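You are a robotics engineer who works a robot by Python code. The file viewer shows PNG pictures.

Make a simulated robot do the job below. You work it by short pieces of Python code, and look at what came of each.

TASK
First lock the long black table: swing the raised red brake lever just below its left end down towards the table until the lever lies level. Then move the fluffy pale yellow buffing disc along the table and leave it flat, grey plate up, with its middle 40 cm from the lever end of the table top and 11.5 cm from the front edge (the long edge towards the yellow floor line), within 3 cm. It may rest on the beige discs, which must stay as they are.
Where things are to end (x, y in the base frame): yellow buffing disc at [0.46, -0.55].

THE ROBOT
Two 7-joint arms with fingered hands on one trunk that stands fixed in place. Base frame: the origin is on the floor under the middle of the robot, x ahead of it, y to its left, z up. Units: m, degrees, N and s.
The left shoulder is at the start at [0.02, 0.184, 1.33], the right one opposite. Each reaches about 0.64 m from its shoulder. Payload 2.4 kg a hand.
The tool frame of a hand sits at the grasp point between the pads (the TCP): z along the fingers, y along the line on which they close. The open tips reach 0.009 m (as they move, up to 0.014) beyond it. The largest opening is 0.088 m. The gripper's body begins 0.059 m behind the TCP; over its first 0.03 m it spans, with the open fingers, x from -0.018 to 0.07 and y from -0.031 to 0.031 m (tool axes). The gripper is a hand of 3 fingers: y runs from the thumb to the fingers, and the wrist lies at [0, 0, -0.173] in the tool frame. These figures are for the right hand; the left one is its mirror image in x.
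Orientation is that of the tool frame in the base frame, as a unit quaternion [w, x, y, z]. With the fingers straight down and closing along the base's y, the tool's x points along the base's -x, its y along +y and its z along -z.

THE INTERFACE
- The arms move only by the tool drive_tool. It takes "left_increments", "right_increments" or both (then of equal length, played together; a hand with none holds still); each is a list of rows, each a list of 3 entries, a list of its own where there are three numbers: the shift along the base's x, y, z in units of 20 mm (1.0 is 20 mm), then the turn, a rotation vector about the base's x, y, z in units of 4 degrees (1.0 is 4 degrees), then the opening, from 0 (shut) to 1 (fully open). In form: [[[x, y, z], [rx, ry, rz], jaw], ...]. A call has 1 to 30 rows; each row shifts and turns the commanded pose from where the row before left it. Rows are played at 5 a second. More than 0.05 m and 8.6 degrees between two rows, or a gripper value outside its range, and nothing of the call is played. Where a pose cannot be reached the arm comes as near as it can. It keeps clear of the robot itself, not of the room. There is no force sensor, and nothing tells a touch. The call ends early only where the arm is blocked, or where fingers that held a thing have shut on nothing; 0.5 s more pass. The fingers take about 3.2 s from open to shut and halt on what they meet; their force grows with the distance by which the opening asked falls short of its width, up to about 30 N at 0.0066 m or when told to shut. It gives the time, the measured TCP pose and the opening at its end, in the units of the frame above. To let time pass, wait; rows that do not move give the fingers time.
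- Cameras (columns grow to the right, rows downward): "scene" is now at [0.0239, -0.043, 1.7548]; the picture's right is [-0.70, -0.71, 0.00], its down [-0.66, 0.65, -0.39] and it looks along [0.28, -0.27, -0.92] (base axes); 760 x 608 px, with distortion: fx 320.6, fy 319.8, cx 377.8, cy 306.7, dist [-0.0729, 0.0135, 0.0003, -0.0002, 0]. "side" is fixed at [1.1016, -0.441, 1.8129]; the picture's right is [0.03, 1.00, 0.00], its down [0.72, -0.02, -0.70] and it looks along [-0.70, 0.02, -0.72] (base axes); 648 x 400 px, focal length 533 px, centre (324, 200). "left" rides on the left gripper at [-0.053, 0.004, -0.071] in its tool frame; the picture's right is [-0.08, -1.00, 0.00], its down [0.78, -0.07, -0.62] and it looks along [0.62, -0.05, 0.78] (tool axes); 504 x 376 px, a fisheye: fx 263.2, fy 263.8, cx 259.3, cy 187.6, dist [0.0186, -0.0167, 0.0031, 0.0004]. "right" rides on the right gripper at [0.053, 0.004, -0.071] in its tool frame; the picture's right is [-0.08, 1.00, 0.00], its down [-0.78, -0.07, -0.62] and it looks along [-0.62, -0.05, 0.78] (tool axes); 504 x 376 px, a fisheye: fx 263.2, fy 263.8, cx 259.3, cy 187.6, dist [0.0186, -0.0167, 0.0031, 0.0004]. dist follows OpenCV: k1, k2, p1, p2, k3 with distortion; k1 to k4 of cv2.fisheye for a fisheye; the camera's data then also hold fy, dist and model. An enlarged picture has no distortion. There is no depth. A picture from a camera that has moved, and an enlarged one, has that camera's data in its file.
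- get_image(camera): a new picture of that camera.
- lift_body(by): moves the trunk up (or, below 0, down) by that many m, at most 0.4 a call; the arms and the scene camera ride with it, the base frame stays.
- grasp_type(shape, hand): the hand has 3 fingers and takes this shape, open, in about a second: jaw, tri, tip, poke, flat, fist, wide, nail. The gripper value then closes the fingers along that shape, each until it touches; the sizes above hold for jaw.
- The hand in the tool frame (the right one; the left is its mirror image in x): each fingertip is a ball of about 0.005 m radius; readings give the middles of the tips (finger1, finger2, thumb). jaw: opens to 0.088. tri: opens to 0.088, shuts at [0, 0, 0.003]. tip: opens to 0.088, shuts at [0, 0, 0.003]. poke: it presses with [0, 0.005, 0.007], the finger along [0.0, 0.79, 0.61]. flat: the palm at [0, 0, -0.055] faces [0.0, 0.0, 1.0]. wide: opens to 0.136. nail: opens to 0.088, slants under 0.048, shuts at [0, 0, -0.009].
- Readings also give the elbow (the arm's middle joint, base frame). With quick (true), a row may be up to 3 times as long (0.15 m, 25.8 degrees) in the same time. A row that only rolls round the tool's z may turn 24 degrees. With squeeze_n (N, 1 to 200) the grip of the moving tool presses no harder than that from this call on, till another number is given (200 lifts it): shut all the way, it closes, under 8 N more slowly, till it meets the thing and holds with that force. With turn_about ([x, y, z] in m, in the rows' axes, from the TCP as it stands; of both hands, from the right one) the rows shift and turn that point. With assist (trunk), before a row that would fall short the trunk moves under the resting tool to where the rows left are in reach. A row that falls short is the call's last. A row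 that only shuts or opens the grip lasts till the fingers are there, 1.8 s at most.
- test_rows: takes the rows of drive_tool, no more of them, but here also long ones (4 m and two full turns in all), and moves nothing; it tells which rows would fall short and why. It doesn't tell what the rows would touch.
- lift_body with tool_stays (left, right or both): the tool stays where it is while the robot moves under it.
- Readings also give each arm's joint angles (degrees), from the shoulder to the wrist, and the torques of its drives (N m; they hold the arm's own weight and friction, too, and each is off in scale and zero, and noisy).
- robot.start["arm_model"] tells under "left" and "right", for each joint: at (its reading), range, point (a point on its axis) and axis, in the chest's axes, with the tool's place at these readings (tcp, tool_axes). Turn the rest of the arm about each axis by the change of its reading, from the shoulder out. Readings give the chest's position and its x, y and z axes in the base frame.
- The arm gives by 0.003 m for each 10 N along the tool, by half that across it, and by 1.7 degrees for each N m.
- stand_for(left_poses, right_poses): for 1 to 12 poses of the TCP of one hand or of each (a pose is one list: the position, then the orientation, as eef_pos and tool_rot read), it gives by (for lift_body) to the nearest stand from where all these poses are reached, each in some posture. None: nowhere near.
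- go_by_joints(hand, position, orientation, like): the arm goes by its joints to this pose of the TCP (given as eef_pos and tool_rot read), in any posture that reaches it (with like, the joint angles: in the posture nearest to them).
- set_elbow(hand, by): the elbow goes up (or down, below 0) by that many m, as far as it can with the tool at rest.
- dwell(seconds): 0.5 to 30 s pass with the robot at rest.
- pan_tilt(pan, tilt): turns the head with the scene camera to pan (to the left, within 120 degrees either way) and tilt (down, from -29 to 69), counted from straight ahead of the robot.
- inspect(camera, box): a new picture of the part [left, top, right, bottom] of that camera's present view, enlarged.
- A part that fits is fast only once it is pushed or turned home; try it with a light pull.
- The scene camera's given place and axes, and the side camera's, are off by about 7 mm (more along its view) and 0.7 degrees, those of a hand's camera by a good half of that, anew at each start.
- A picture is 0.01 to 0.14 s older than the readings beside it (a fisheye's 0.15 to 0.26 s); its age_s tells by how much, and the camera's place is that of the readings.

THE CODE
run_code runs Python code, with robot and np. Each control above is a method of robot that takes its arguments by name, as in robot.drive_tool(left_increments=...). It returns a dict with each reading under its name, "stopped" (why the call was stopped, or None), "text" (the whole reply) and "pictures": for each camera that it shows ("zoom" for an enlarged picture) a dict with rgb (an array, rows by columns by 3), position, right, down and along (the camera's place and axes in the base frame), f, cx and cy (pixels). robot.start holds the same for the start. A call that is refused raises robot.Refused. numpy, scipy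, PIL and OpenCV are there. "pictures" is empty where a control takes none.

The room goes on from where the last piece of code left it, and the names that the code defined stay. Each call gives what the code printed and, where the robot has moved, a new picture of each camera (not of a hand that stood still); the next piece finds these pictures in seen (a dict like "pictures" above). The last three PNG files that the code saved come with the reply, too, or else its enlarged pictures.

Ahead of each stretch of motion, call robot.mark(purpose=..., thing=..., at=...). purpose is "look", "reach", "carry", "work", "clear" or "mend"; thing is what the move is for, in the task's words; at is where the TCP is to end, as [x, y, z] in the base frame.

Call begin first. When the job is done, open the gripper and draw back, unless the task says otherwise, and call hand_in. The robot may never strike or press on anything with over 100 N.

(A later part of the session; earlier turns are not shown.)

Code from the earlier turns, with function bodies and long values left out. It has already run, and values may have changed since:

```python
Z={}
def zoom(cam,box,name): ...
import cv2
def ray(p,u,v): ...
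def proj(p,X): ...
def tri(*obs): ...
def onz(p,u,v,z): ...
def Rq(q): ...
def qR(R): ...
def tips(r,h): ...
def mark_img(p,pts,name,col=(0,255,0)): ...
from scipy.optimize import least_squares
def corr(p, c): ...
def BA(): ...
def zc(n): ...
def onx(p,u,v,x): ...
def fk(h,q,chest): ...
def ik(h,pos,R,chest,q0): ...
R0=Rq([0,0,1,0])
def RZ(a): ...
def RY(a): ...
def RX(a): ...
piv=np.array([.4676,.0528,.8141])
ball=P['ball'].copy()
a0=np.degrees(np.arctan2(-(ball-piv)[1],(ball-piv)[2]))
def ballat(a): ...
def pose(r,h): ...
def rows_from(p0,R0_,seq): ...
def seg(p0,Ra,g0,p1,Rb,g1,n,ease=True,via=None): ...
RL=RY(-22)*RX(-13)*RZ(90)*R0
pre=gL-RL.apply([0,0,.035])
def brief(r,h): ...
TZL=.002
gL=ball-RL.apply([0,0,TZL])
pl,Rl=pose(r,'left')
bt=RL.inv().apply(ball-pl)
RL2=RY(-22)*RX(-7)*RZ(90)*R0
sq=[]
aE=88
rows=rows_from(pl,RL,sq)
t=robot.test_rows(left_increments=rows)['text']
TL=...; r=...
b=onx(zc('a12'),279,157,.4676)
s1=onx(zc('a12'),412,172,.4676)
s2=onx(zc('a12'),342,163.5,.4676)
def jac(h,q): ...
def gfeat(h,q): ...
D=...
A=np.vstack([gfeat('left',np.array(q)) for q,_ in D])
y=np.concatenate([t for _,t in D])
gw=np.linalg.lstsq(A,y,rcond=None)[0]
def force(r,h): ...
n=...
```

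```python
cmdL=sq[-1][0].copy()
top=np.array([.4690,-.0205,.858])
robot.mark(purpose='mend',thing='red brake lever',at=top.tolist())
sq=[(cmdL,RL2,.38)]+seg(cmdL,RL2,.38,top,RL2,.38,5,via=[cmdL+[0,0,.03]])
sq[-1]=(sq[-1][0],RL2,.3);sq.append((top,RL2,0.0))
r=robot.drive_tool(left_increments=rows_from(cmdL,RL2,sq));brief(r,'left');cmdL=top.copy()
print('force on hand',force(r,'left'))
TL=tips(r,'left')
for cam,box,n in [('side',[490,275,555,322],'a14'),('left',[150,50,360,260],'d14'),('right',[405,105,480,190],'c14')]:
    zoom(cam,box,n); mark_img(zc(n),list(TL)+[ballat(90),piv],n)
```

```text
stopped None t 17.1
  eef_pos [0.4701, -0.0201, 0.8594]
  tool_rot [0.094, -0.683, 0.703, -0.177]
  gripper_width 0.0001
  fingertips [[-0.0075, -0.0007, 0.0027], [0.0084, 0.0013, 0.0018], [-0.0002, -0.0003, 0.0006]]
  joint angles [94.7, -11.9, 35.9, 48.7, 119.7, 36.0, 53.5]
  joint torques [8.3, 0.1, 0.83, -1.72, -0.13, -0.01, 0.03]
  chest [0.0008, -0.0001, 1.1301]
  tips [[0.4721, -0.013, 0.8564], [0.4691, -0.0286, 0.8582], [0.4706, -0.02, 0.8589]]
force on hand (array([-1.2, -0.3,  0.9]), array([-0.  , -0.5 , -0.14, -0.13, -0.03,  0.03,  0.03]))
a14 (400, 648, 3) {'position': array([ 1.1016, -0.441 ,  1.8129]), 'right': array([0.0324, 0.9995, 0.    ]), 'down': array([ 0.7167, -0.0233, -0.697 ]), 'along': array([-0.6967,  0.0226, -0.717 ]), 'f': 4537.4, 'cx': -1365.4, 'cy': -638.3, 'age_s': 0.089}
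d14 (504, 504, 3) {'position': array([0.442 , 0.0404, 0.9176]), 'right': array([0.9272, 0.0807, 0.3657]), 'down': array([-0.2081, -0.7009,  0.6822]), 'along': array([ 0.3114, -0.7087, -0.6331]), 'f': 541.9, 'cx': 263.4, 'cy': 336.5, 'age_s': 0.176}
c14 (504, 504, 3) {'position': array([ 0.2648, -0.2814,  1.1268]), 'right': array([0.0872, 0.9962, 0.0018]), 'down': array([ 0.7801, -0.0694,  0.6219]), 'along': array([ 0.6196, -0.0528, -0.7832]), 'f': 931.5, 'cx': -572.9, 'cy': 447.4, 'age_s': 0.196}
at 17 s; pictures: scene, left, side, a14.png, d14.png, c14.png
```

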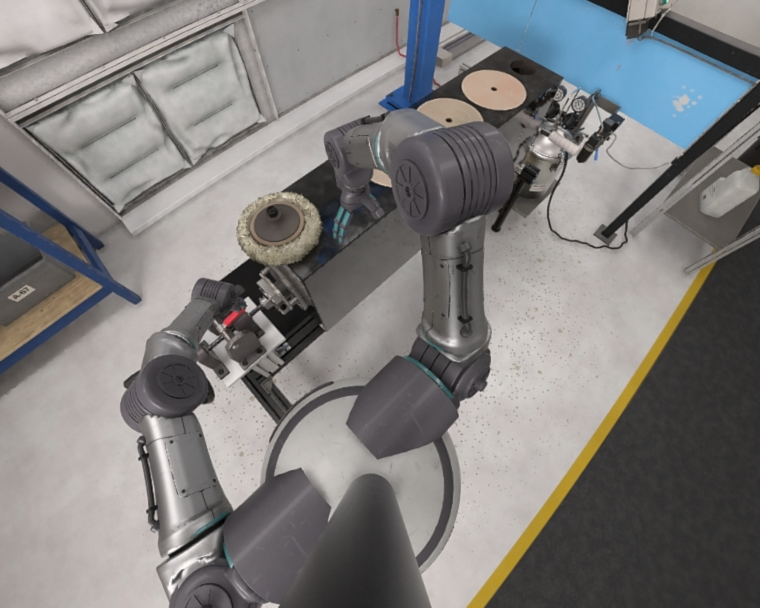

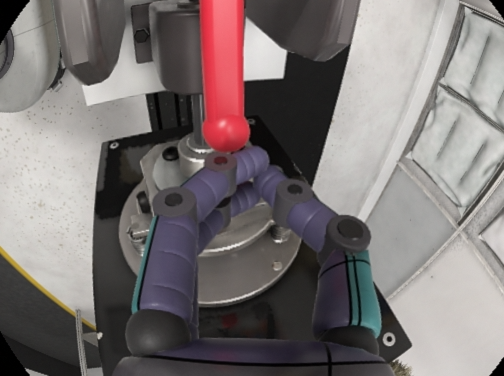

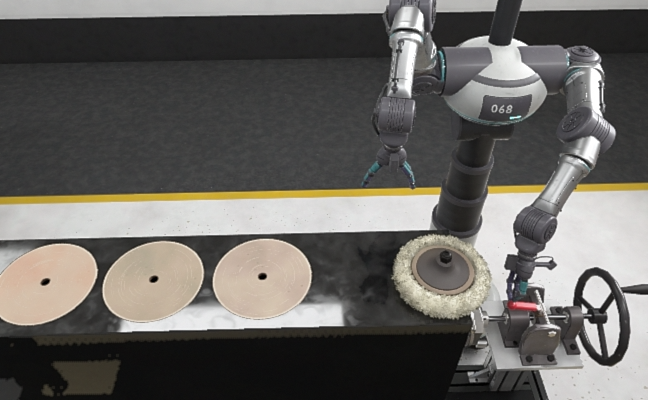

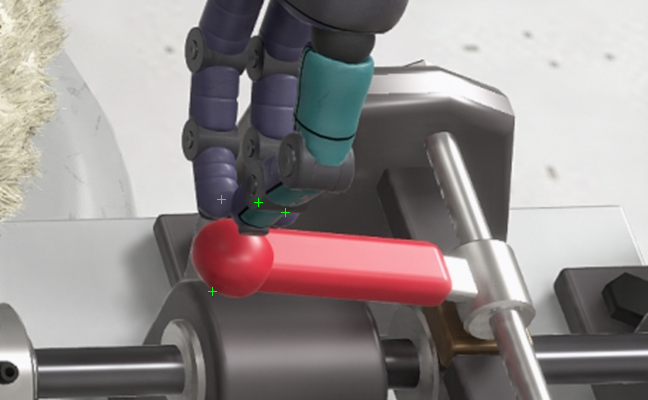

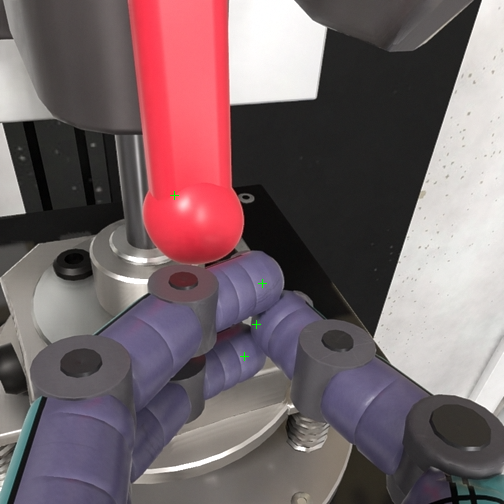

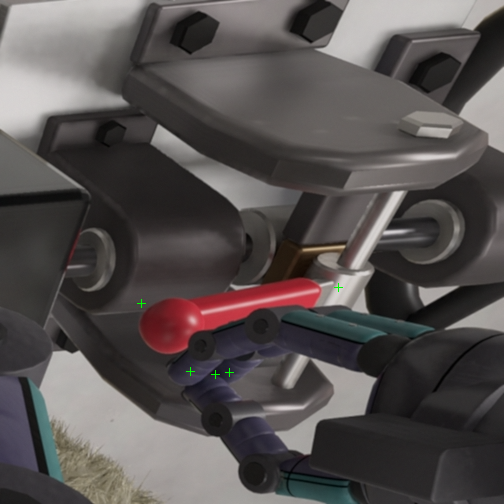

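```python
print(tri((zc('a14'),233,257),(zc('d14'),194,217),(zc('c14'),169,325)))
pl,_=pose(r,'left')
end=np.array([.4660,-.0212,.8275])
robot.mark(purpose='work',thing='red brake lever',at=end.tolist())
sq=seg(pl,RL2,0,end,RL2,0,8,via=[np.array([.4660,-.0195,.852])])
r=robot.drive_tool(left_increments=rows_from(pl,RL2,sq));brief(r,'left');cmdL=end.copy()
print('force on hand',force(r,'left'))
TL=tips(r,'left')
for cam,box,n in [('side',[490,275,555,322],'a15'),('left',[150,50,360,260],'d15'),('right',[405,105,480,190],'c15')]:
    zoom(cam,box,n); mark_img(zc(n),list(TL)+[ballat(90),piv],n)
```

```text
(array([ 0.4681, -0.0176,  0.8289]), [0.001, 0.001, 0.0009])
stopped None t 19.2
  eef_pos [0.4668, -0.0212, 0.8289]
  tool_rot [0.094, -0.683, 0.703, -0.177]
  gripper_width 0.0001
  fingertips [[-0.0074, -0.0017, 0.0027], [0.0084, 0.0013, 0.0018], [0.0001, 0.0, -0.0004]]
  joint angles [88.5, -13.3, 34.6, 43.6, 118.2, 34.2, 53.2]
  joint torques [6.8, -0.77, 0.54, -1.12, -0.02, 0.07, 0.05]
  chest [0.0006, -0.0001, 1.1302]
  tips [[0.4698, -0.0142, 0.8262], [0.4658, -0.0297, 0.8277], [0.4666, -0.0213, 0.8293]]
force on hand (array([-1.3,  0.5,  4.1]), array([-0.05, -0.76, -0.27, -0.23, -0.03,  0.05,  0.05]))
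a15 (400, 648, 3) {'position': array([ 1.1016, -0.441 ,  1.8129]), 'right': array([0.0324, 0.9995, 0.    ]), 'down': array([ 0.7167, -0.0233, -0.697 ]), 'along': array([-0.6967,  0.0226, -0.717 ]), 'f': 4537.4, 'cx': -1365.4, 'cy': -638.3, 'age_s': 0.113}
d15 (504, 504, 3) {'position': array([0.4394, 0.0404, 0.8855]), 'right': array([0.9272, 0.0788, 0.3664]), 'down': array([-0.2102, -0.7   ,  0.6825]), 'along': array([ 0.3102, -0.7098, -0.6324]), 'f': 541.9, 'cx': 263.4, 'cy': 336.5, 'age_s': 0.167}
c15 (504, 504, 3) {'position': array([ 0.2647, -0.2813,  1.1268]), 'right': array([0.0871, 0.9962, 0.0017]), 'down': array([ 0.7799, -0.0693,  0.622 ]), 'along': array([ 0.6198, -0.0528, -0.783 ]), 'f': 931.5, 'cx': -572.9, 'cy': 447.4, 'age_s': 0.186}
at 19 s; pictures: scene, left, side, a15.png, d15.png, c15.png
```

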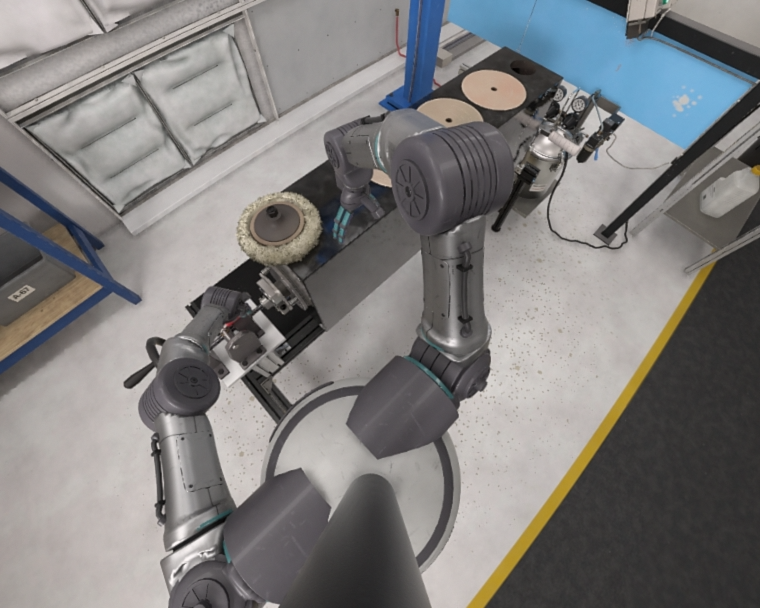

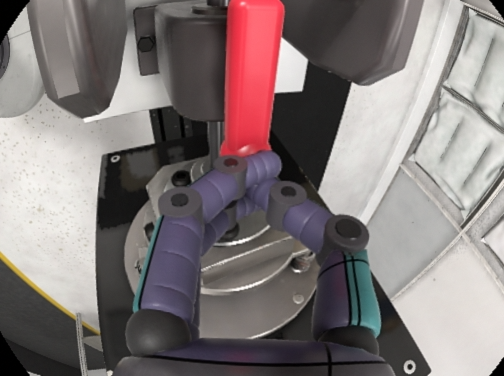

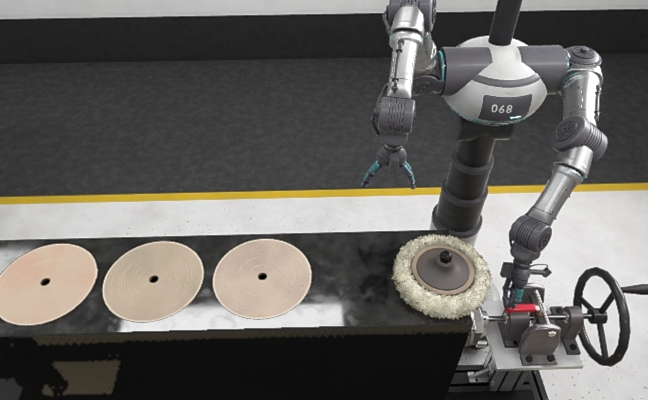

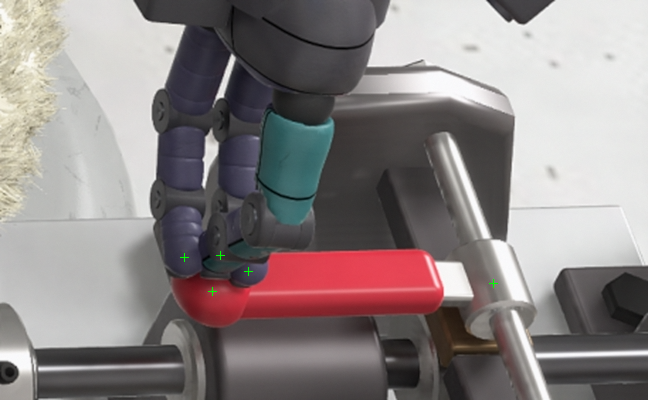

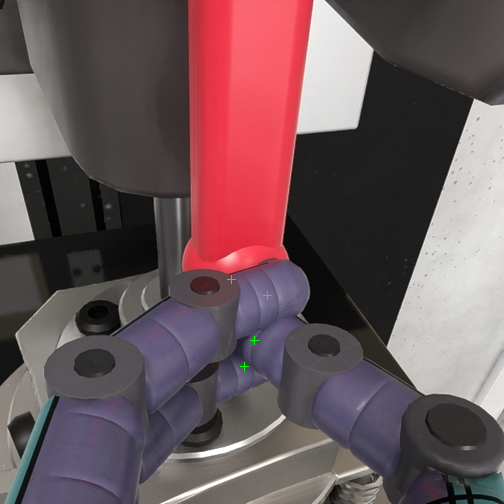

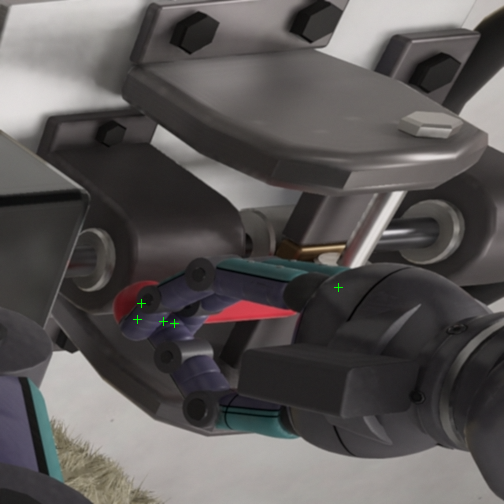

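```python
def lever_angle(n,u0,u1):
    im=Z[n]['rgb'].astype(float);m=(im[...,0]-im[...,1])>45;pts=[]
    for u in range(u0,u1,4):
        v=np.nonzero(m[:,u])[0]
        if len(v)>10: pts.append(onx(zc(n),u,(v.min()+v.max())/2,.4676))
    pts=np.array(pts);k=np.polyfit(-pts[:,1],pts[:,2],1)[0];return np.degrees(np.arctan(k)).round(1),pts[0],pts[-1]
print('before',lever_angle('a14',285,425),'now',lever_angle('a15',290,420))
print(onx(zc('a15'),213,289,.4676))
zoom('side',[375,222,515,330],'a16')
print(np.abs(Z['a16']['rgb'].astype(float)-Z['a3']['rgb'])[100:330,150:450].mean())
```

```text
before (np.float64(10.5), array([ 0.4676, -0.0043,  0.8274]), array([0.4676, 0.0325, 0.8206])) now (np.float64(-0.3), array([ 4.676e-01, -2.000e-04,  8.165e-01]), array([0.4676, 0.0329, 0.8165]))
[ 0.4676 -0.0198  0.8154]
a16 (400, 648, 3) {'position': array([ 1.1016, -0.441 ,  1.8129]), 'right': array([0.0324, 0.9995, 0.    ]), 'down': array([ 0.7167, -0.0233, -0.697 ]), 'along': array([-0.6967,  0.0226, -0.717 ]), 'f': 1974.6, 'cx': -124.1, 'cy': -81.5, 'age_s': 0.113}
4.425545893719807
at 19 s; pictures: a16.png
```

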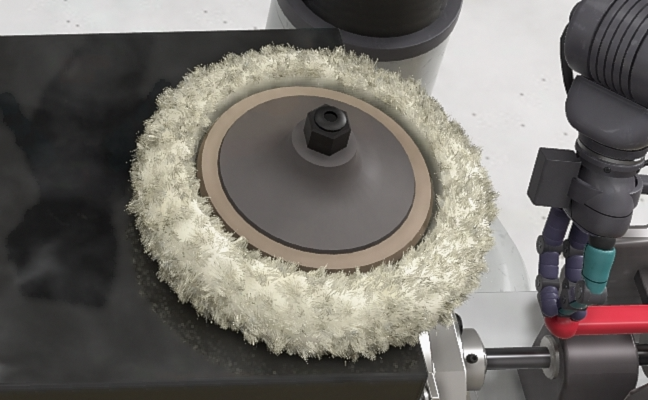

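```python
pl,_=pose(r,'left')
home=np.array([.40,.045,1.03])
robot.mark(purpose='clear',thing='red brake lever',at=home.tolist())
sq=seg(pl,RL2,0,home,RL2,1,12,via=[pl+[-.015,.005,.09]])
gs=[0,0]+list(np.linspace(.15,1,10))
sq=[(p,R,g) for (p,R,_),g in zip(sq,gs)]
r=robot.drive_tool(left_increments=rows_from(pl,RL2,sq));brief(r,'left')
zoom('side',[490,275,555,322],'a17');print(lever_angle('a17',270,420))
zoom('scene',[195,290,275,360],'b17')
RR1=RY(-43)*R0;RR2=RZ(-39)*RR1;TZ=.0033
nut=np.array([.4833,-.1952,1.0243]);gR=nut-RR1.apply([0,0,TZ]);preR=gR-RR1.apply([0,0,.03])
dst=np.array([.462,-.549,1.028]);dR=dst-RR2.apply([0,0,TZ])
pr,Rr=pose(r,'right');h=np.array([0,0,.03])
sq=seg(pr,Rr,1,preR,RR1,.5,10)+[(gR,RR1,.5),(gR+h,RR1,.5)]+seg(gR+h,RR1,.5,dR+h,RR2,.5,16)+[(dR,RR2,.5)]
print(robot.test_rows(right_increments=rows_from(pr,Rr,sq))['text'])
```

```text
stopped None t 22.1
  eef_pos [0.3988, 0.0437, 1.0289]
  tool_rot [0.093, -0.683, 0.702, -0.176]
  gripper_width 0.0472
  fingertips [[-0.0083, 0.0292, 0.0046], [0.0077, 0.0293, 0.0044], [-0.0012, -0.0296, 0.0031]]
  joint angles [137.9, 8.7, 38.8, 98.2, 123.1, 38.2, 61.4]
  joint torques [6.84, 0.17, 1.4, -1.97, -0.05, 0.07, 0.07]
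  chest [0.0011, 0.0003, 1.1287]
  tips [[0.3738, 0.0515, 1.0128], [0.3729, 0.0356, 1.0147], [0.4275, 0.0444, 1.037]]
a17 (400, 648, 3) {'position': array([ 1.1016, -0.441 ,  1.8129]), 'right': array([0.0324, 0.9995, 0.    ]), 'down': array([ 0.7167, -0.0233, -0.697 ]), 'along': array([-0.6967,  0.0226, -0.717 ]), 'f': 4537.4, 'cx': -1365.4, 'cy': -638.3, 'age_s': 0.096}
(np.float64(-0.3), array([ 0.4676, -0.0054,  0.8167]), array([0.4676, 0.0329, 0.8165]))
b17 (607, 760, 3) {'position': array([ 0.0239, -0.043 ,  1.554 ]), 'right': array([-7.024e-01, -7.118e-01,  1.000e-04]), 'down': array([-0.6564,  0.6477, -0.3869]), 'along': array([ 0.2753, -0.2718, -0.9221]), 'f': 2701.6, 'cx': 1605.9, 'cy': 145.0, 'age_s': 0.088}
every row is in reach
right fingertips at the last pose, as now bent (base frame): [[0.489, -0.508, 1.023], [0.498, -0.515, 1.034], [0.43, -0.588, 1.029]]
at 22 s; pictures: scene, left, side, a17.png, b17.png
```

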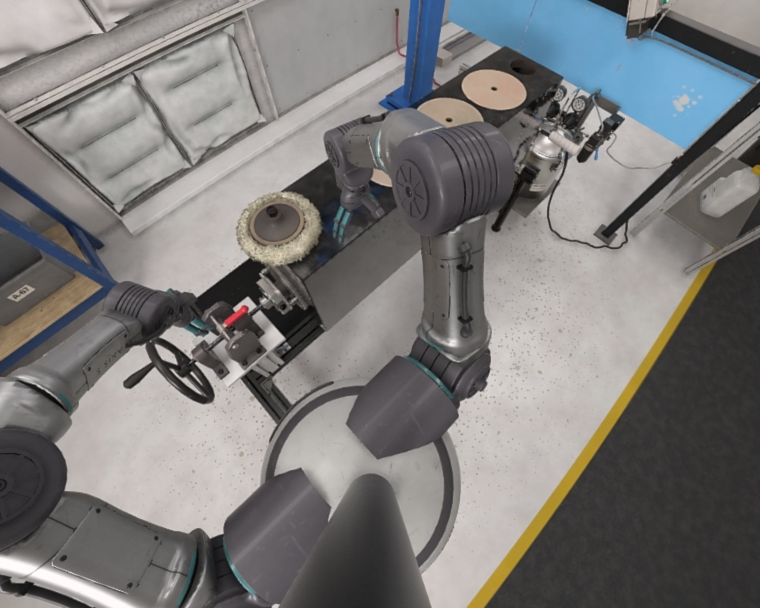

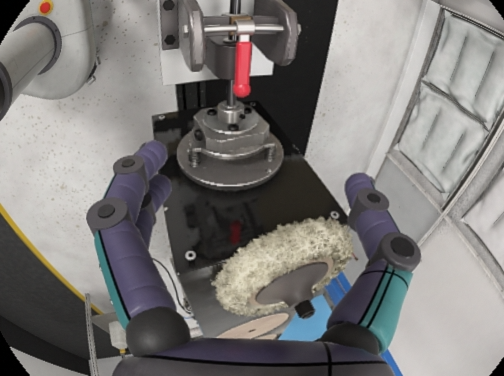

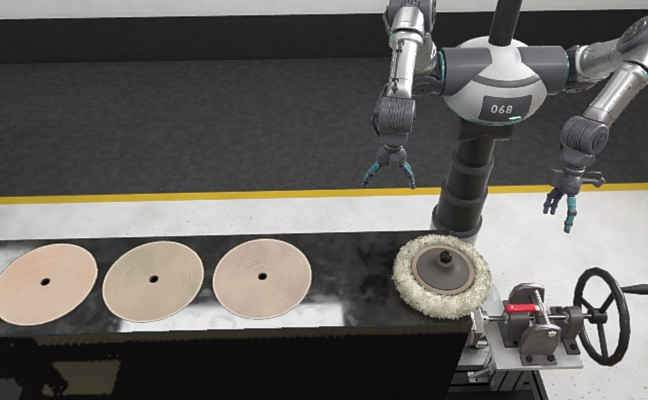

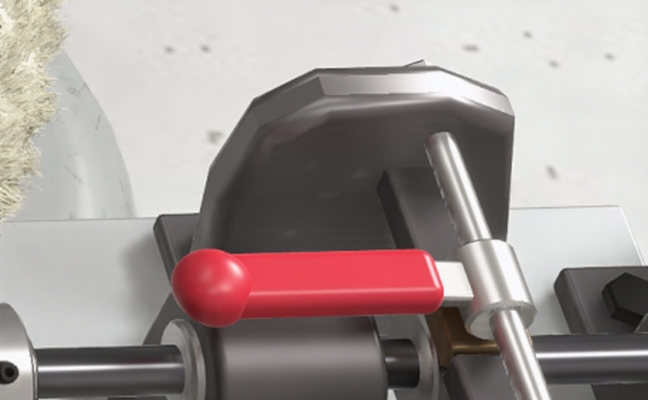

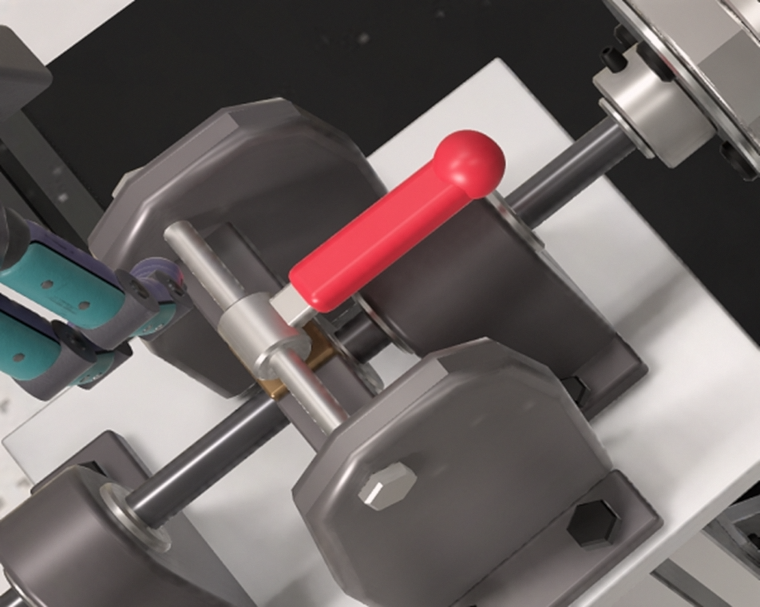

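```python
zoom('side',[0,215,330,345],'aref')
robot.mark(purpose='reach',thing='yellow buffing disc',at=gR.round(4).tolist())
pr,Rr=pose(r,'right')
sq=seg(pr,Rr,1,preR,RR1,.5,11,via=[preR-RR1.apply([0,0,.04])])
r=robot.drive_tool(right_increments=rows_from(pr,Rr,sq));brief(r,'right');print(preR,qR(RR1));print(r['left_gripper_width'])
TR=tips(r,'right');NP=[[.4833,-.1952,1.0349],[.4833,-.1952,1.0138]]
for cam,box,n in [('side',[405,215,490,280],'a18'),('right',[140,60,370,250],'c18'),('left',[250,270,370,360],'d18')]:
    zoom(cam,box,n); mark_img(zc(n),list(TR)+NP,n); print([proj(zc(n),t).round(1) for t in list(TR)+NP])
```

```text
aref (400, 648, 3) {'position': array([ 1.1016, -0.441 ,  1.8129]), 'right': array([0.0324, 0.9995, 0.    ]), 'down': array([ 0.7167, -0.0233, -0.697 ]), 'along': array([-0.6967,  0.0226, -0.717 ]), 'f': 1046.9, 'cx': 636.2, 'cy': 42.9, 'age_s': 0.104}
stopped None t 25.3
  eef_pos [0.4606, -0.1943, 1.0485]
  tool_rot [0.366, 0.001, 0.931, 0.001]
  gripper_width 0.0437
  fingertips [[0.008, 0.0271, 0.0025], [-0.0085, 0.0272, 0.0029], [-0.0002, -0.0282, 0.0025]]
  joint angles [147.7, 2.1, -0.5, 103.9, -2.3, -0.9, -89.7]
  joint torques [5.7, 0.19, 0.41, -1.87, 0.02, 0.09, -0.02]
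  chest [0.0011, 0.0004, 1.1287]
  tips [[0.4565, -0.1672, 1.0413], [0.4688, -0.1671, 1.0522], [0.4624, -0.2225, 1.0467]]
[ 0.46058945 -0.1952      1.04865408] [0.3665012267242973, 0.0, 0.9304175679820246, 0.0]
0.0879
a18 (400, 648, 3) {'position': array([ 1.1016, -0.441 ,  1.8129]), 'right': array([0.0324, 0.9995, 0.    ]), 'down': array([ 0.7167, -0.0233, -0.697 ]), 'along': array([-0.6967,  0.0226, -0.717 ]), 'f': 3280.9, 'cx': -436.0, 'cy': -92.3, 'age_s': 0.092}
[array([397.5, 151.6]), array([412.5, 159.4]), array([223.9, 159.5]), array([320. , 235.3]), array([309.1, 278.5])]
c18 (504, 504, 3) {'position': array([ 0.374 , -0.1895,  1.0643]), 'right': array([0.065 , 0.9961, 0.0595]), 'down': array([ 0.1484, -0.0686,  0.9865]), 'along': array([ 0.9868, -0.0552, -0.1522]), 'f': 495.7, 'cx': 262.7, 'cy': 328.0, 'age_s': 0.199}
[array([403.3, 258.7]), array([396.5, 329.8]), array([111. , 318.9]), array([256. , 275.5]), array([250.3, 191.2])]
d18 (504, 504, 3) {'position': array([0.3719, 0.1055, 1.0853]), 'right': array([0.9273, 0.0799, 0.3657]), 'down': array([-0.2086, -0.7009,  0.6821]), 'along': array([ 0.3108, -0.7088, -0.6333]), 'f': 885.6, 'cx': 36.4, 'cy': -253.9, 'age_s': 0.179}
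[array([171.8, 254.3]), array([228.1, 277.9]), array([163.5, 314.7]), array([219.4, 227.5]), array([188.5, 163.4])]
at 25 s; pictures: scene, right, left, side, a18.png, c18.png, d18.png
```

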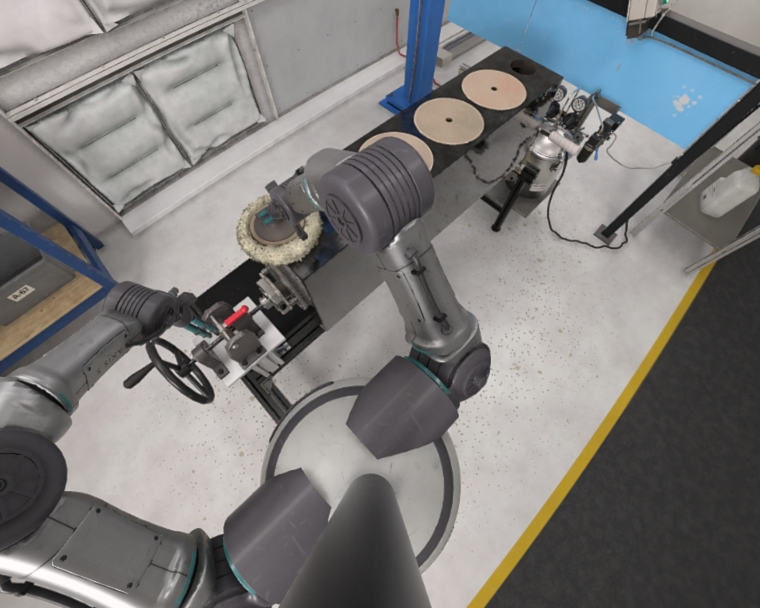

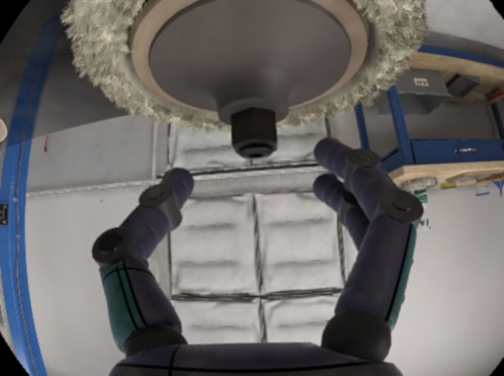

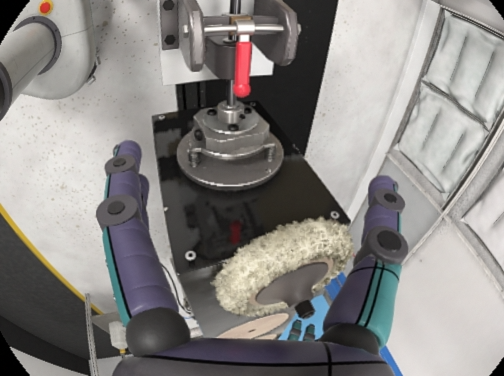

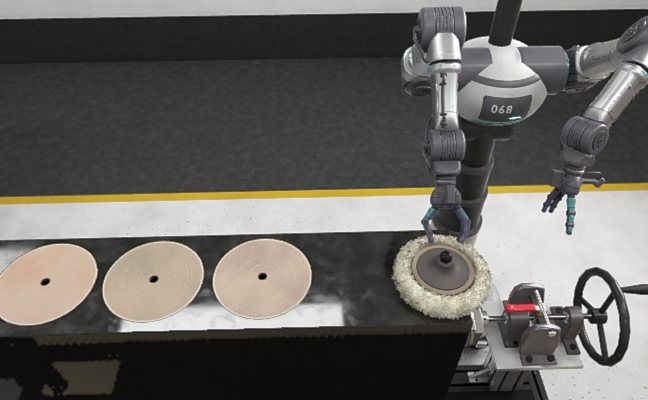

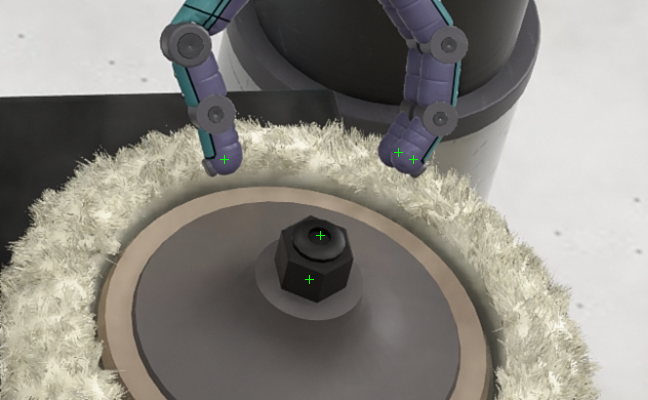

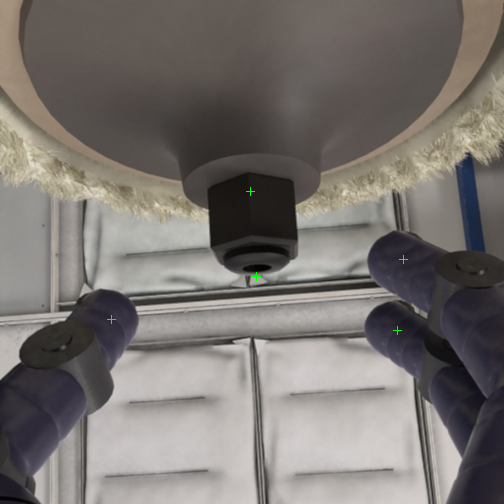

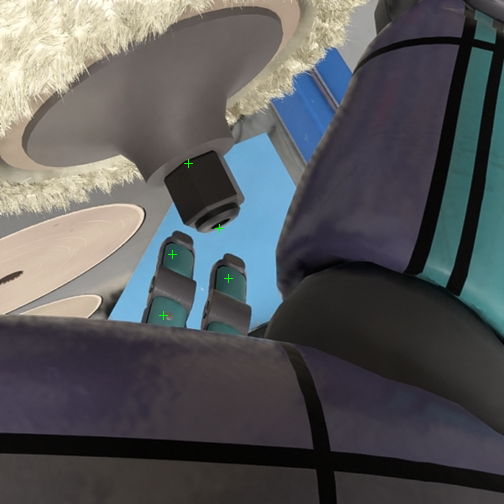

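```python
nt,e=tri((zc('a18'),320,235),(zc('c18'),257,268));print(nt,e)
tt=np.array([tri((zc('a18'),*a),(zc('c18'),*c))[0] for a,c in (((397,151),(401,260)),((410,158),(394,330)),((223,157),(107,319)))]);print(tt,(tt-TR).round(4))
nt=nt-(tt-TR).mean(0);print('nut top in reading frame',nt)
pr,Rr=pose(r,'right')
TZ=.0027
gR=nt+[0,0,-.0106]-RR1.apply([0,-.0005,TZ]);print(gR)
assert np.linalg.norm(gR-(nut-RR1.apply([0,0,TZ])))<.005
r=robot.drive_tool(right_increments=rows_from(pr,RR1,seg(pr,RR1,.5,gR,RR1,.36,5)));brief(r,'right')
rfree=r
zoom('right',[170,100,340,240],'c19')
if r['stopped'] is None:
    r=robot.drive_tool(right_increments=[[[0,0,0],[0,0,0],0.0]],squeeze_n=22);brief(r,'right')
for cam,box,n in [('right',[170,100,340,240],'c20'),('left',[265,280,345,345],'d20')]:
    zoom(cam,box,n)
```

```text
[ 0.4819 -0.1947  1.0335] [0.0, 0.0]
[[ 0.4564 -0.1675  1.0416]
 [ 0.4682 -0.1677  1.0523]
 [ 0.4614 -0.2227  1.0469]] [[-0.0001 -0.0003  0.0003]
 [-0.0006 -0.0006  0.0001]
 [-0.001  -0.0002  0.0002]]
nut top in reading frame [ 0.482474   -0.194331    1.03331978]
[ 0.4806326  -0.193831    1.02469444]
stopped None t 26.8
  eef_pos [0.4805, -0.1957, 1.0244]
  tool_rot [0.366, 0.001, 0.931, 0.001]
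  gripper_width 0.0296
  fingertips [[0.0079, 0.0202, 0.0041], [-0.0083, 0.0201, 0.0034], [0.0004, -0.0208, 0.0026]]
  joint angles [140.2, 2.2, -0.3, 97.3, -2.6, 0.0, -89.4]
  joint torques [6.85, -0.52, 0.28, -1.32, 0.0, 0.24, -0.08]
  chest [0.0011, 0.0004, 1.1287]
  tips [[0.4775, -0.1755, 1.0161], [0.4889, -0.1756, 1.0276], [0.482, -0.2165, 1.0222]]
c19 (504, 504, 3) {'position': array([ 0.3949, -0.1891,  1.0401]), 'right': array([0.0646, 0.9962, 0.0585]), 'down': array([ 0.1492, -0.0676,  0.9865]), 'along': array([ 0.9867, -0.055 , -0.153 ]), 'f': 726.2, 'cx': 265.5, 'cy': 305.9, 'age_s': 0.192}
stopped None t 28.2
  eef_pos [0.4804, -0.1958, 1.0247]
  tool_rot [0.365, 0.002, 0.931, 0.001]
  gripper_width 0.0177
  fingertips [[0.0085, 0.0165, 0.0044], [-0.0081, 0.0116, 0.0031], [0.0003, -0.014, 0.0017]]
  joint angles [140.3, 2.5, -0.1, 97.2, -2.7, -0.2, -89.5]
  joint torques [6.01, 0.11, 0.41, -1.15, -0.09, -0.06, -0.14]
  chest [0.0012, 0.0003, 1.1287]
  tips [[0.4772, -0.1793, 1.0158], [0.4885, -0.1842, 1.028], [0.4813, -0.2098, 1.0232]]
c20 (504, 504, 3) {'position': array([ 0.3949, -0.1893,  1.0405]), 'right': array([0.0645, 0.996 , 0.0619]), 'down': array([ 0.1505, -0.0709,  0.9861]), 'along': array([ 0.9865, -0.0543, -0.1544]), 'f': 726.2, 'cx': 265.5, 'cy': 305.9, 'age_s': 0.202}
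d20 (504, 504, 3) {'position': array([0.3719, 0.1054, 1.0853]), 'right': array([0.9273, 0.0798, 0.3657]), 'down': array([-0.2086, -0.7009,  0.682 ]), 'along': array([ 0.3108, -0.7088, -0.6333]), 'f': 1394.1, 'cx': -31.8, 'cy': -493.2, 'age_s': 0.182}
at 28 s; pictures: scene, right, side, c19.png, c20.png, d20.png
```

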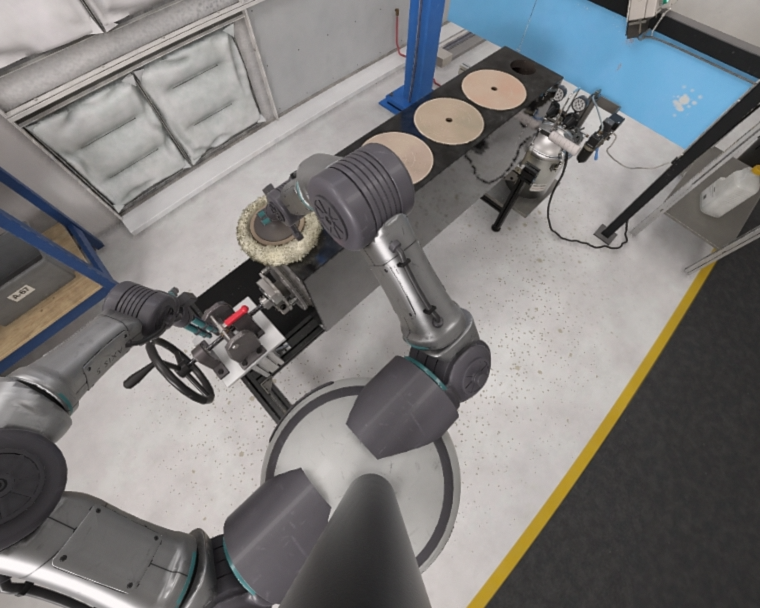

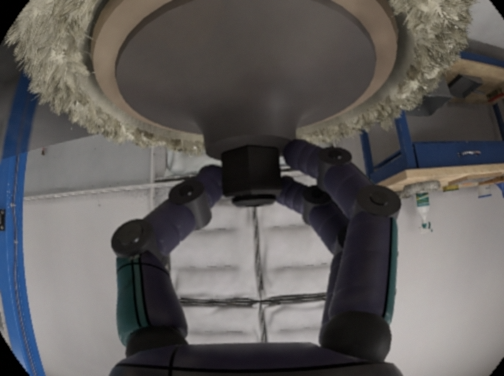

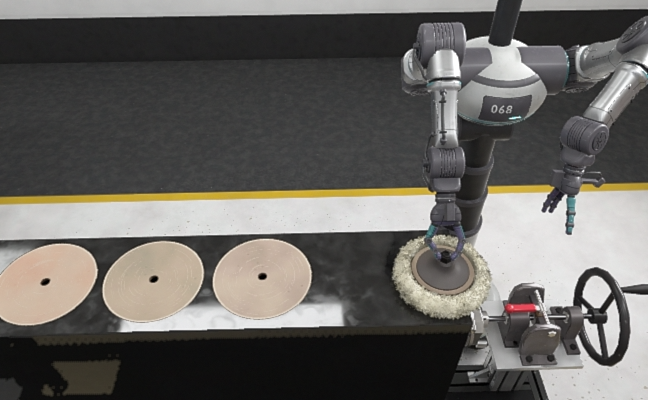

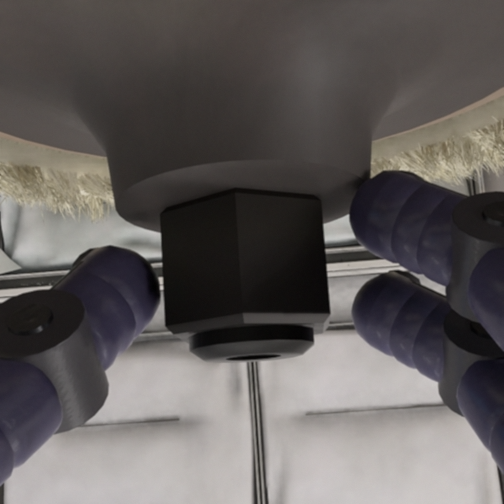

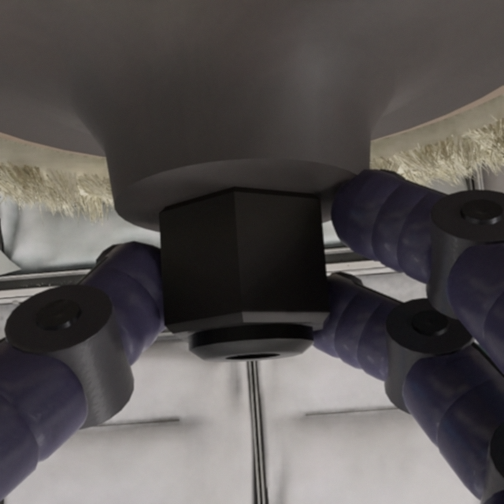

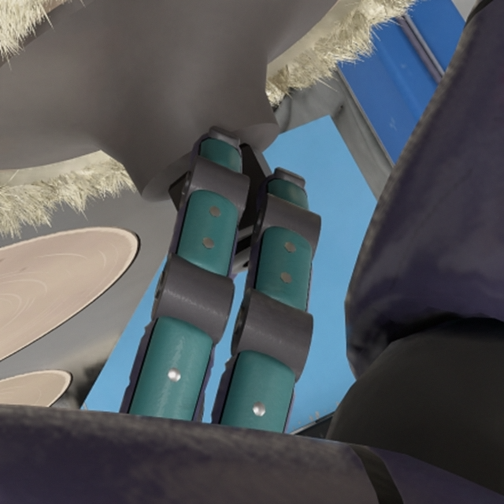

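```python
pg,_=pose(r,'right')
nutg=np.array([nt[0],nt[1],nt[2]]);nut_tool=RR1.inv().apply(nutg-pg);print(nut_tool)
dnut=np.array([.4625,-.549,nt[2]+.003]);dR=dnut-RR2.apply(nut_tool);print(dR)
robot.mark(purpose='carry',thing='yellow buffing disc',at=dR.round(4).tolist())
p1=pg+[0,-.004,.028]
r=robot.drive_tool(right_increments=rows_from(pg,RR1,seg(pg,RR1,0,p1,RR1,0,5,via=[pg+[0,0,.018]])));brief(r,'right');print(force(r,'right'),force(rfree,'right'))
for cam,box,n in [('right',[170,100,340,240],'c21'),('left',[190,200,380,350],'d21'),('side',[375,210,515,330],'a21')]:
    zoom(cam,box,n)
```

```text
[-0.00739551  0.001469   -0.00488965]
[ 0.45996373 -0.54883642  1.0277    ]
stopped None t 29.5
  eef_pos [0.4816, -0.1993, 1.0523]
  tool_rot [0.366, 0.001, 0.931, 0.001]
  gripper_width 0.0179
  fingertips [[0.0074, 0.0169, 0.0043], [-0.0081, 0.0116, 0.0031], [-0.0002, -0.0111, 0.0011]]
  joint angles [144.3, 3.1, -0.3, 96.1, -3.4, -5.3, -89.6]
  joint torques [7.71, -0.84, 0.27, -2.7, 0.02, 0.53, -0.03]
  chest [0.0013, 0.0003, 1.1287]
  tips [[0.4791, -0.1824, 1.0442], [0.4897, -0.1877, 1.0556], [0.4825, -0.2104, 1.0516]]
(array([-1.5, -0.4, -2.2]), array([ 0.03, -0.38, -0.09,  0.09,  0.01,  0.03, -0.03])) (array([-0.8, -0.6,  0.2]), array([ 0.1 , -0.17, -0.06,  0.43,  0.  ,  0.13, -0.08]))
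c21 (504, 504, 3) {'position': array([ 0.3945, -0.1944,  1.0676]), 'right': array([0.0654, 0.9961, 0.0589]), 'down': array([ 0.1497, -0.0682,  0.9863]), 'along': array([ 0.9866, -0.0557, -0.1535]), 'f': 726.2, 'cx': 265.5, 'cy': 305.9, 'age_s': 0.19}
d21 (504, 504, 3) {'position': array([0.3721, 0.1054, 1.0853]), 'right': array([0.9274, 0.0799, 0.3655]), 'down': array([-0.2084, -0.7009,  0.682 ]), 'along': array([ 0.3107, -0.7087, -0.6334]), 'f': 572.4, 'cx': 176.6, 'cy': 18.6, 'age_s': 0.17}
a21 (400, 648, 3) {'position': array([ 1.1016, -0.441 ,  1.8129]), 'right': array([0.0324, 0.9995, 0.    ]), 'down': array([ 0.7167, -0.0233, -0.697 ]), 'along': array([-0.6967,  0.0226, -0.717 ]), 'f': 1777.1, 'cx': -79.3, 'cy': -33.3, 'age_s': 0.083}
at 30 s; pictures: scene, right, side, c21.png, d21.png, a21.png
```

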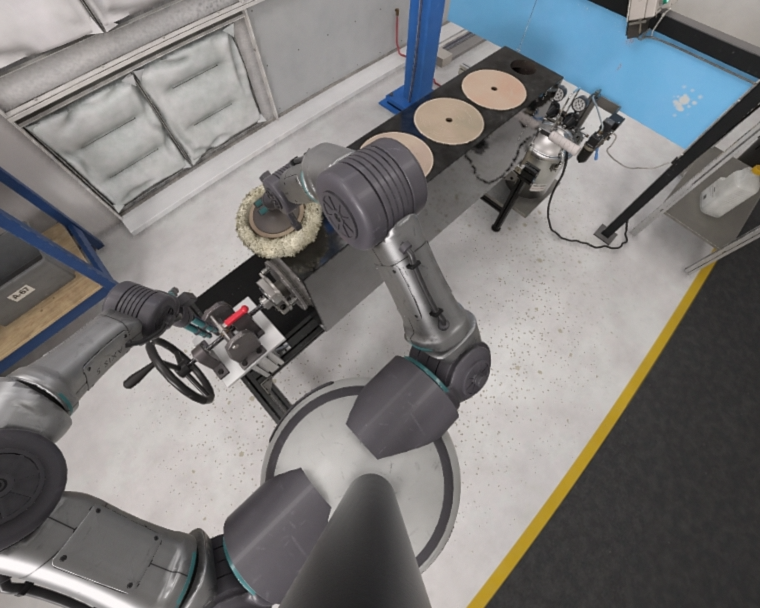

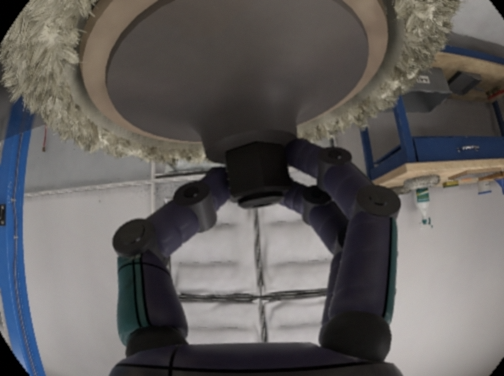

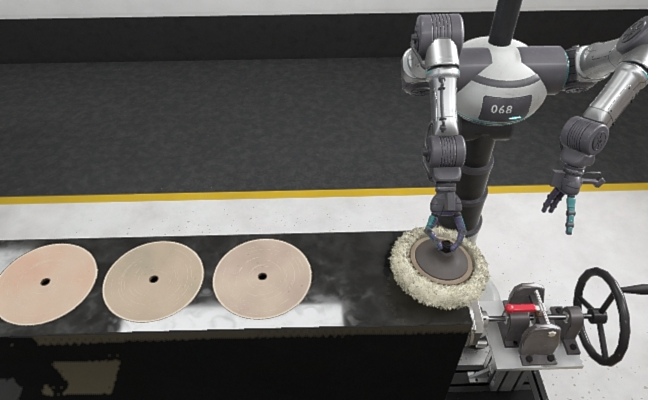

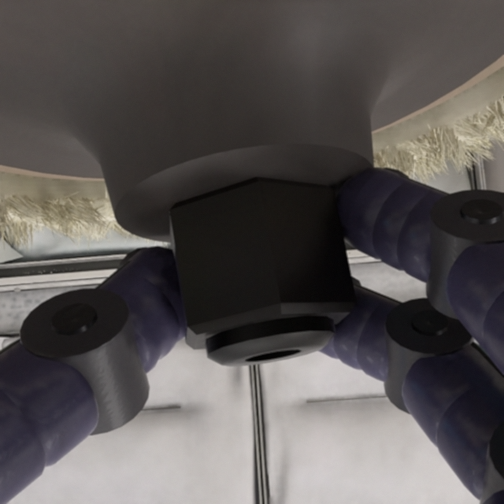

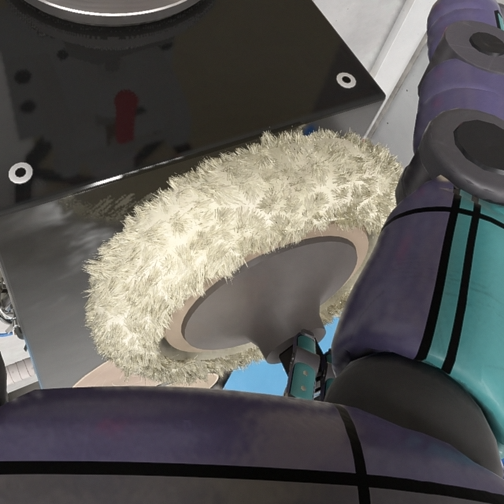

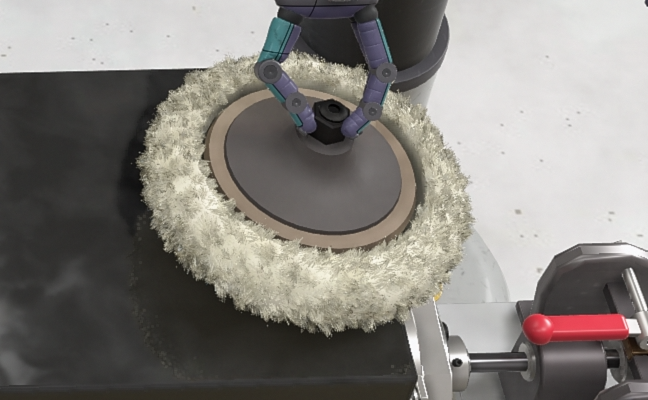

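```python
for cam,box,n in [('right',[170,100,340,240],'c22'),('right',[70,0,400,210],'c23'),('side',[405,235,480,290],'a22'),('left',[235,255,335,345],'d22')]:
    zoom(cam,box,n)
print('diff',np.abs(cv2.GaussianBlur(Z['c22']['rgb'],(7,7),0).astype(float)-cv2.GaussianBlur(Z['c21']['rgb'],(7,7),0)).mean())
def fitcircle(obs,x0,rad=None,extra=[],h=None):
    def f(x):
        c=x[:3];n=np.array([x[3],x[4],1.]);n/=np.linalg.norm(n);R=rad or x[5];o=[]
        for nm,pts in obs:
            p=zc(nm)
            e1=np.cross(n,[0,1,0]);e1/=np.linalg.norm(e1);e2=np.cross(n,e1);t=np.linspace(0,2*np.pi,721)
            X=c+R*(np.outer(np.cos(t),e1)+np.outer(np.sin(t),e2));d=X-p['position'];dz=d@p['along']
            U=np.c_[p['f']*(d@p['right'])/dz+p['cx'],p['f']*(d@p['down'])/dz+p['cy']]
            for q in pts:
                i=np.argmin(np.linalg.norm(U[:-1]-q,axis=1));tg=U[i+1]-U[i];tg/=np.linalg.norm(tg);w=np.array(q)-U[i]
                o.append((tg[0]*w[1]-tg[1]*w[0])*dz[i]/p['f']*1000)
        for nm,u,v in extra:
            p=zc(nm);X=c+n*(h or x[6]);o+=list((proj(p,X)-[u,v])*((X-p['position'])@p['along'])/p['f']*1000)
        return np.array(o)
    s=least_squares(f,x0,x_scale=.01,diff_step=1e-4);return s.x,np.abs(s.fun).max()
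x,e=fitcircle([('a3',[(218,165),(230,122),(290,97),(370,113),(415,185),(395,232),(330,250),(260,230)]),('b3',[(235,280),(270,197),(375,157),(465,193),(493,265),(450,350),(350,386),(265,352)]),('c3',[(126,320),(165,245),(250,217),(325,243),(344,295),(310,368),(220,404),(150,378)])],np.array([.483,-.195,.987,.001,.001,.052,.047]),extra=[('a3',331,116),('b3',336,208),('c3',257,374)]);print(x.round(4),e);x_start=x
```

```text
c22 (504, 504, 3) {'position': array([ 0.3945, -0.1944,  1.0676]), 'right': array([0.0654, 0.9961, 0.0589]), 'down': array([ 0.1497, -0.0682,  0.9863]), 'along': array([ 0.9866, -0.0557, -0.1535]), 'f': 726.2, 'cx': 265.5, 'cy': 305.9, 'age_s': 0.19}
c23 (504, 504, 3) {'position': array([ 0.3945, -0.1944,  1.0676]), 'right': array([0.0654, 0.9961, 0.0589]), 'down': array([ 0.1497, -0.0682,  0.9863]), 'along': array([ 0.9866, -0.0557, -0.1535]), 'f': 271.6, 'cx': 304.6, 'cy': 388.5, 'age_s': 0.19}
a22 (400, 648, 3) {'position': array([ 1.1016, -0.441 ,  1.8129]), 'right': array([0.0324, 0.9995, 0.    ]), 'down': array([ 0.7167, -0.0233, -0.697 ]), 'along': array([-0.6967,  0.0226, -0.717 ]), 'f': 3877.4, 'cx': -537.8, 'cy': -254.5, 'age_s': 0.083}
d22 (504, 504, 3) {'position': array([0.3721, 0.1054, 1.0853]), 'right': array([0.9274, 0.0799, 0.3655]), 'down': array([-0.2084, -0.7009,  0.682 ]), 'along': array([ 0.3107, -0.7087, -0.6334]), 'f': 1142.3, 'cx': 119.5, 'cy': -296.0, 'age_s': 0.17}
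diff 3.1086690077265473
[ 0.4831 -0.1953  0.9895 -0.0044  0.0025  0.0507  0.0454] 1.7134766280419746
at 30 s; pictures: c23.png, a22.png, d22.png
```

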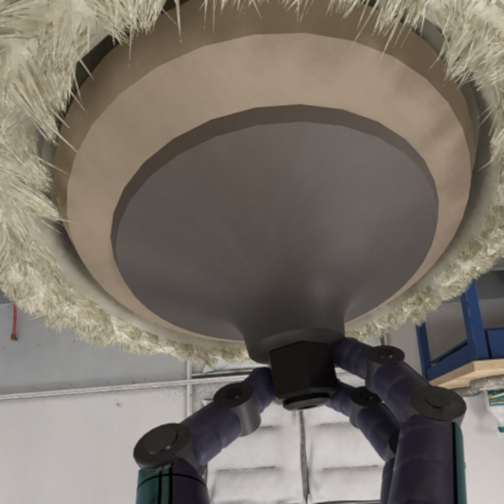

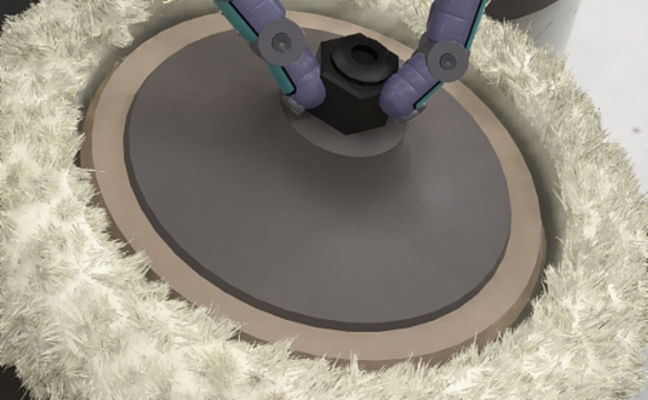

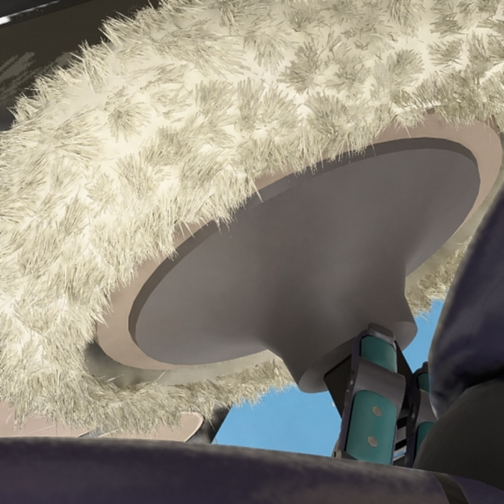

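```python
x,e=fitcircle([('a22',[(129,130),(150,72),(225,31),(470,118),(511,205),(480,281),(360,323),(250,298),(165,228)]),('c23',[(116,250),(150,182),(220,136),(300,121),(385,141),(437,212),(415,274),(360,316),(230,339),(150,308)]),('d22',[(135,325),(175,270),(260,203),(400,152),(478,185),(440,244),(200,364)])],np.array([.485,-.203,1.015,-.1,.1,.0507,.0454]),rad=.0507,h=.0454,extra=[('a22',363,56),('c23',308,404)]);print(x.round(4),e)
nrm=np.array([x[3],x[4],1]);nrm/=np.linalg.norm(nrm);print(np.degrees(np.arcsin(nrm[:2])),np.degrees(np.arccos(nrm[2])))
print('nut top',x[:3]+nrm*.0454,'bottom centre',x[:3]-nrm*.040)
pc=x[:3].copy()
print('tips along axis from nut top',[( (t-(pc+nrm*.0454))@nrm).round(4) for t in tips(r,'right')])
print('tips radial',[( (t-pc)-((t-pc)@nrm)*nrm).round(4) for t in tips(r,'right')])
```

```text
[ 0.481  -0.2017  1.0165 -0.0265  0.1034  0.0507  0.0454] 1.833935682571094
[-1.51016044  5.90179464] 6.093273480257876
nut top [ 0.47977101 -0.197066    1.0615966 ] bottom centre [ 0.48202166 -0.20584715  0.97667907]
tips along axis from nut top [np.float64(-0.0158), np.float64(-0.0053), np.float64(-0.0114)]
tips radial [array([-0.0011,  0.0163, -0.0017]), array([ 0.0097,  0.0099, -0.0008]), array([ 0.0024, -0.0122,  0.0013])]
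at 30 s; pictures: none, as the robot has not moved
```

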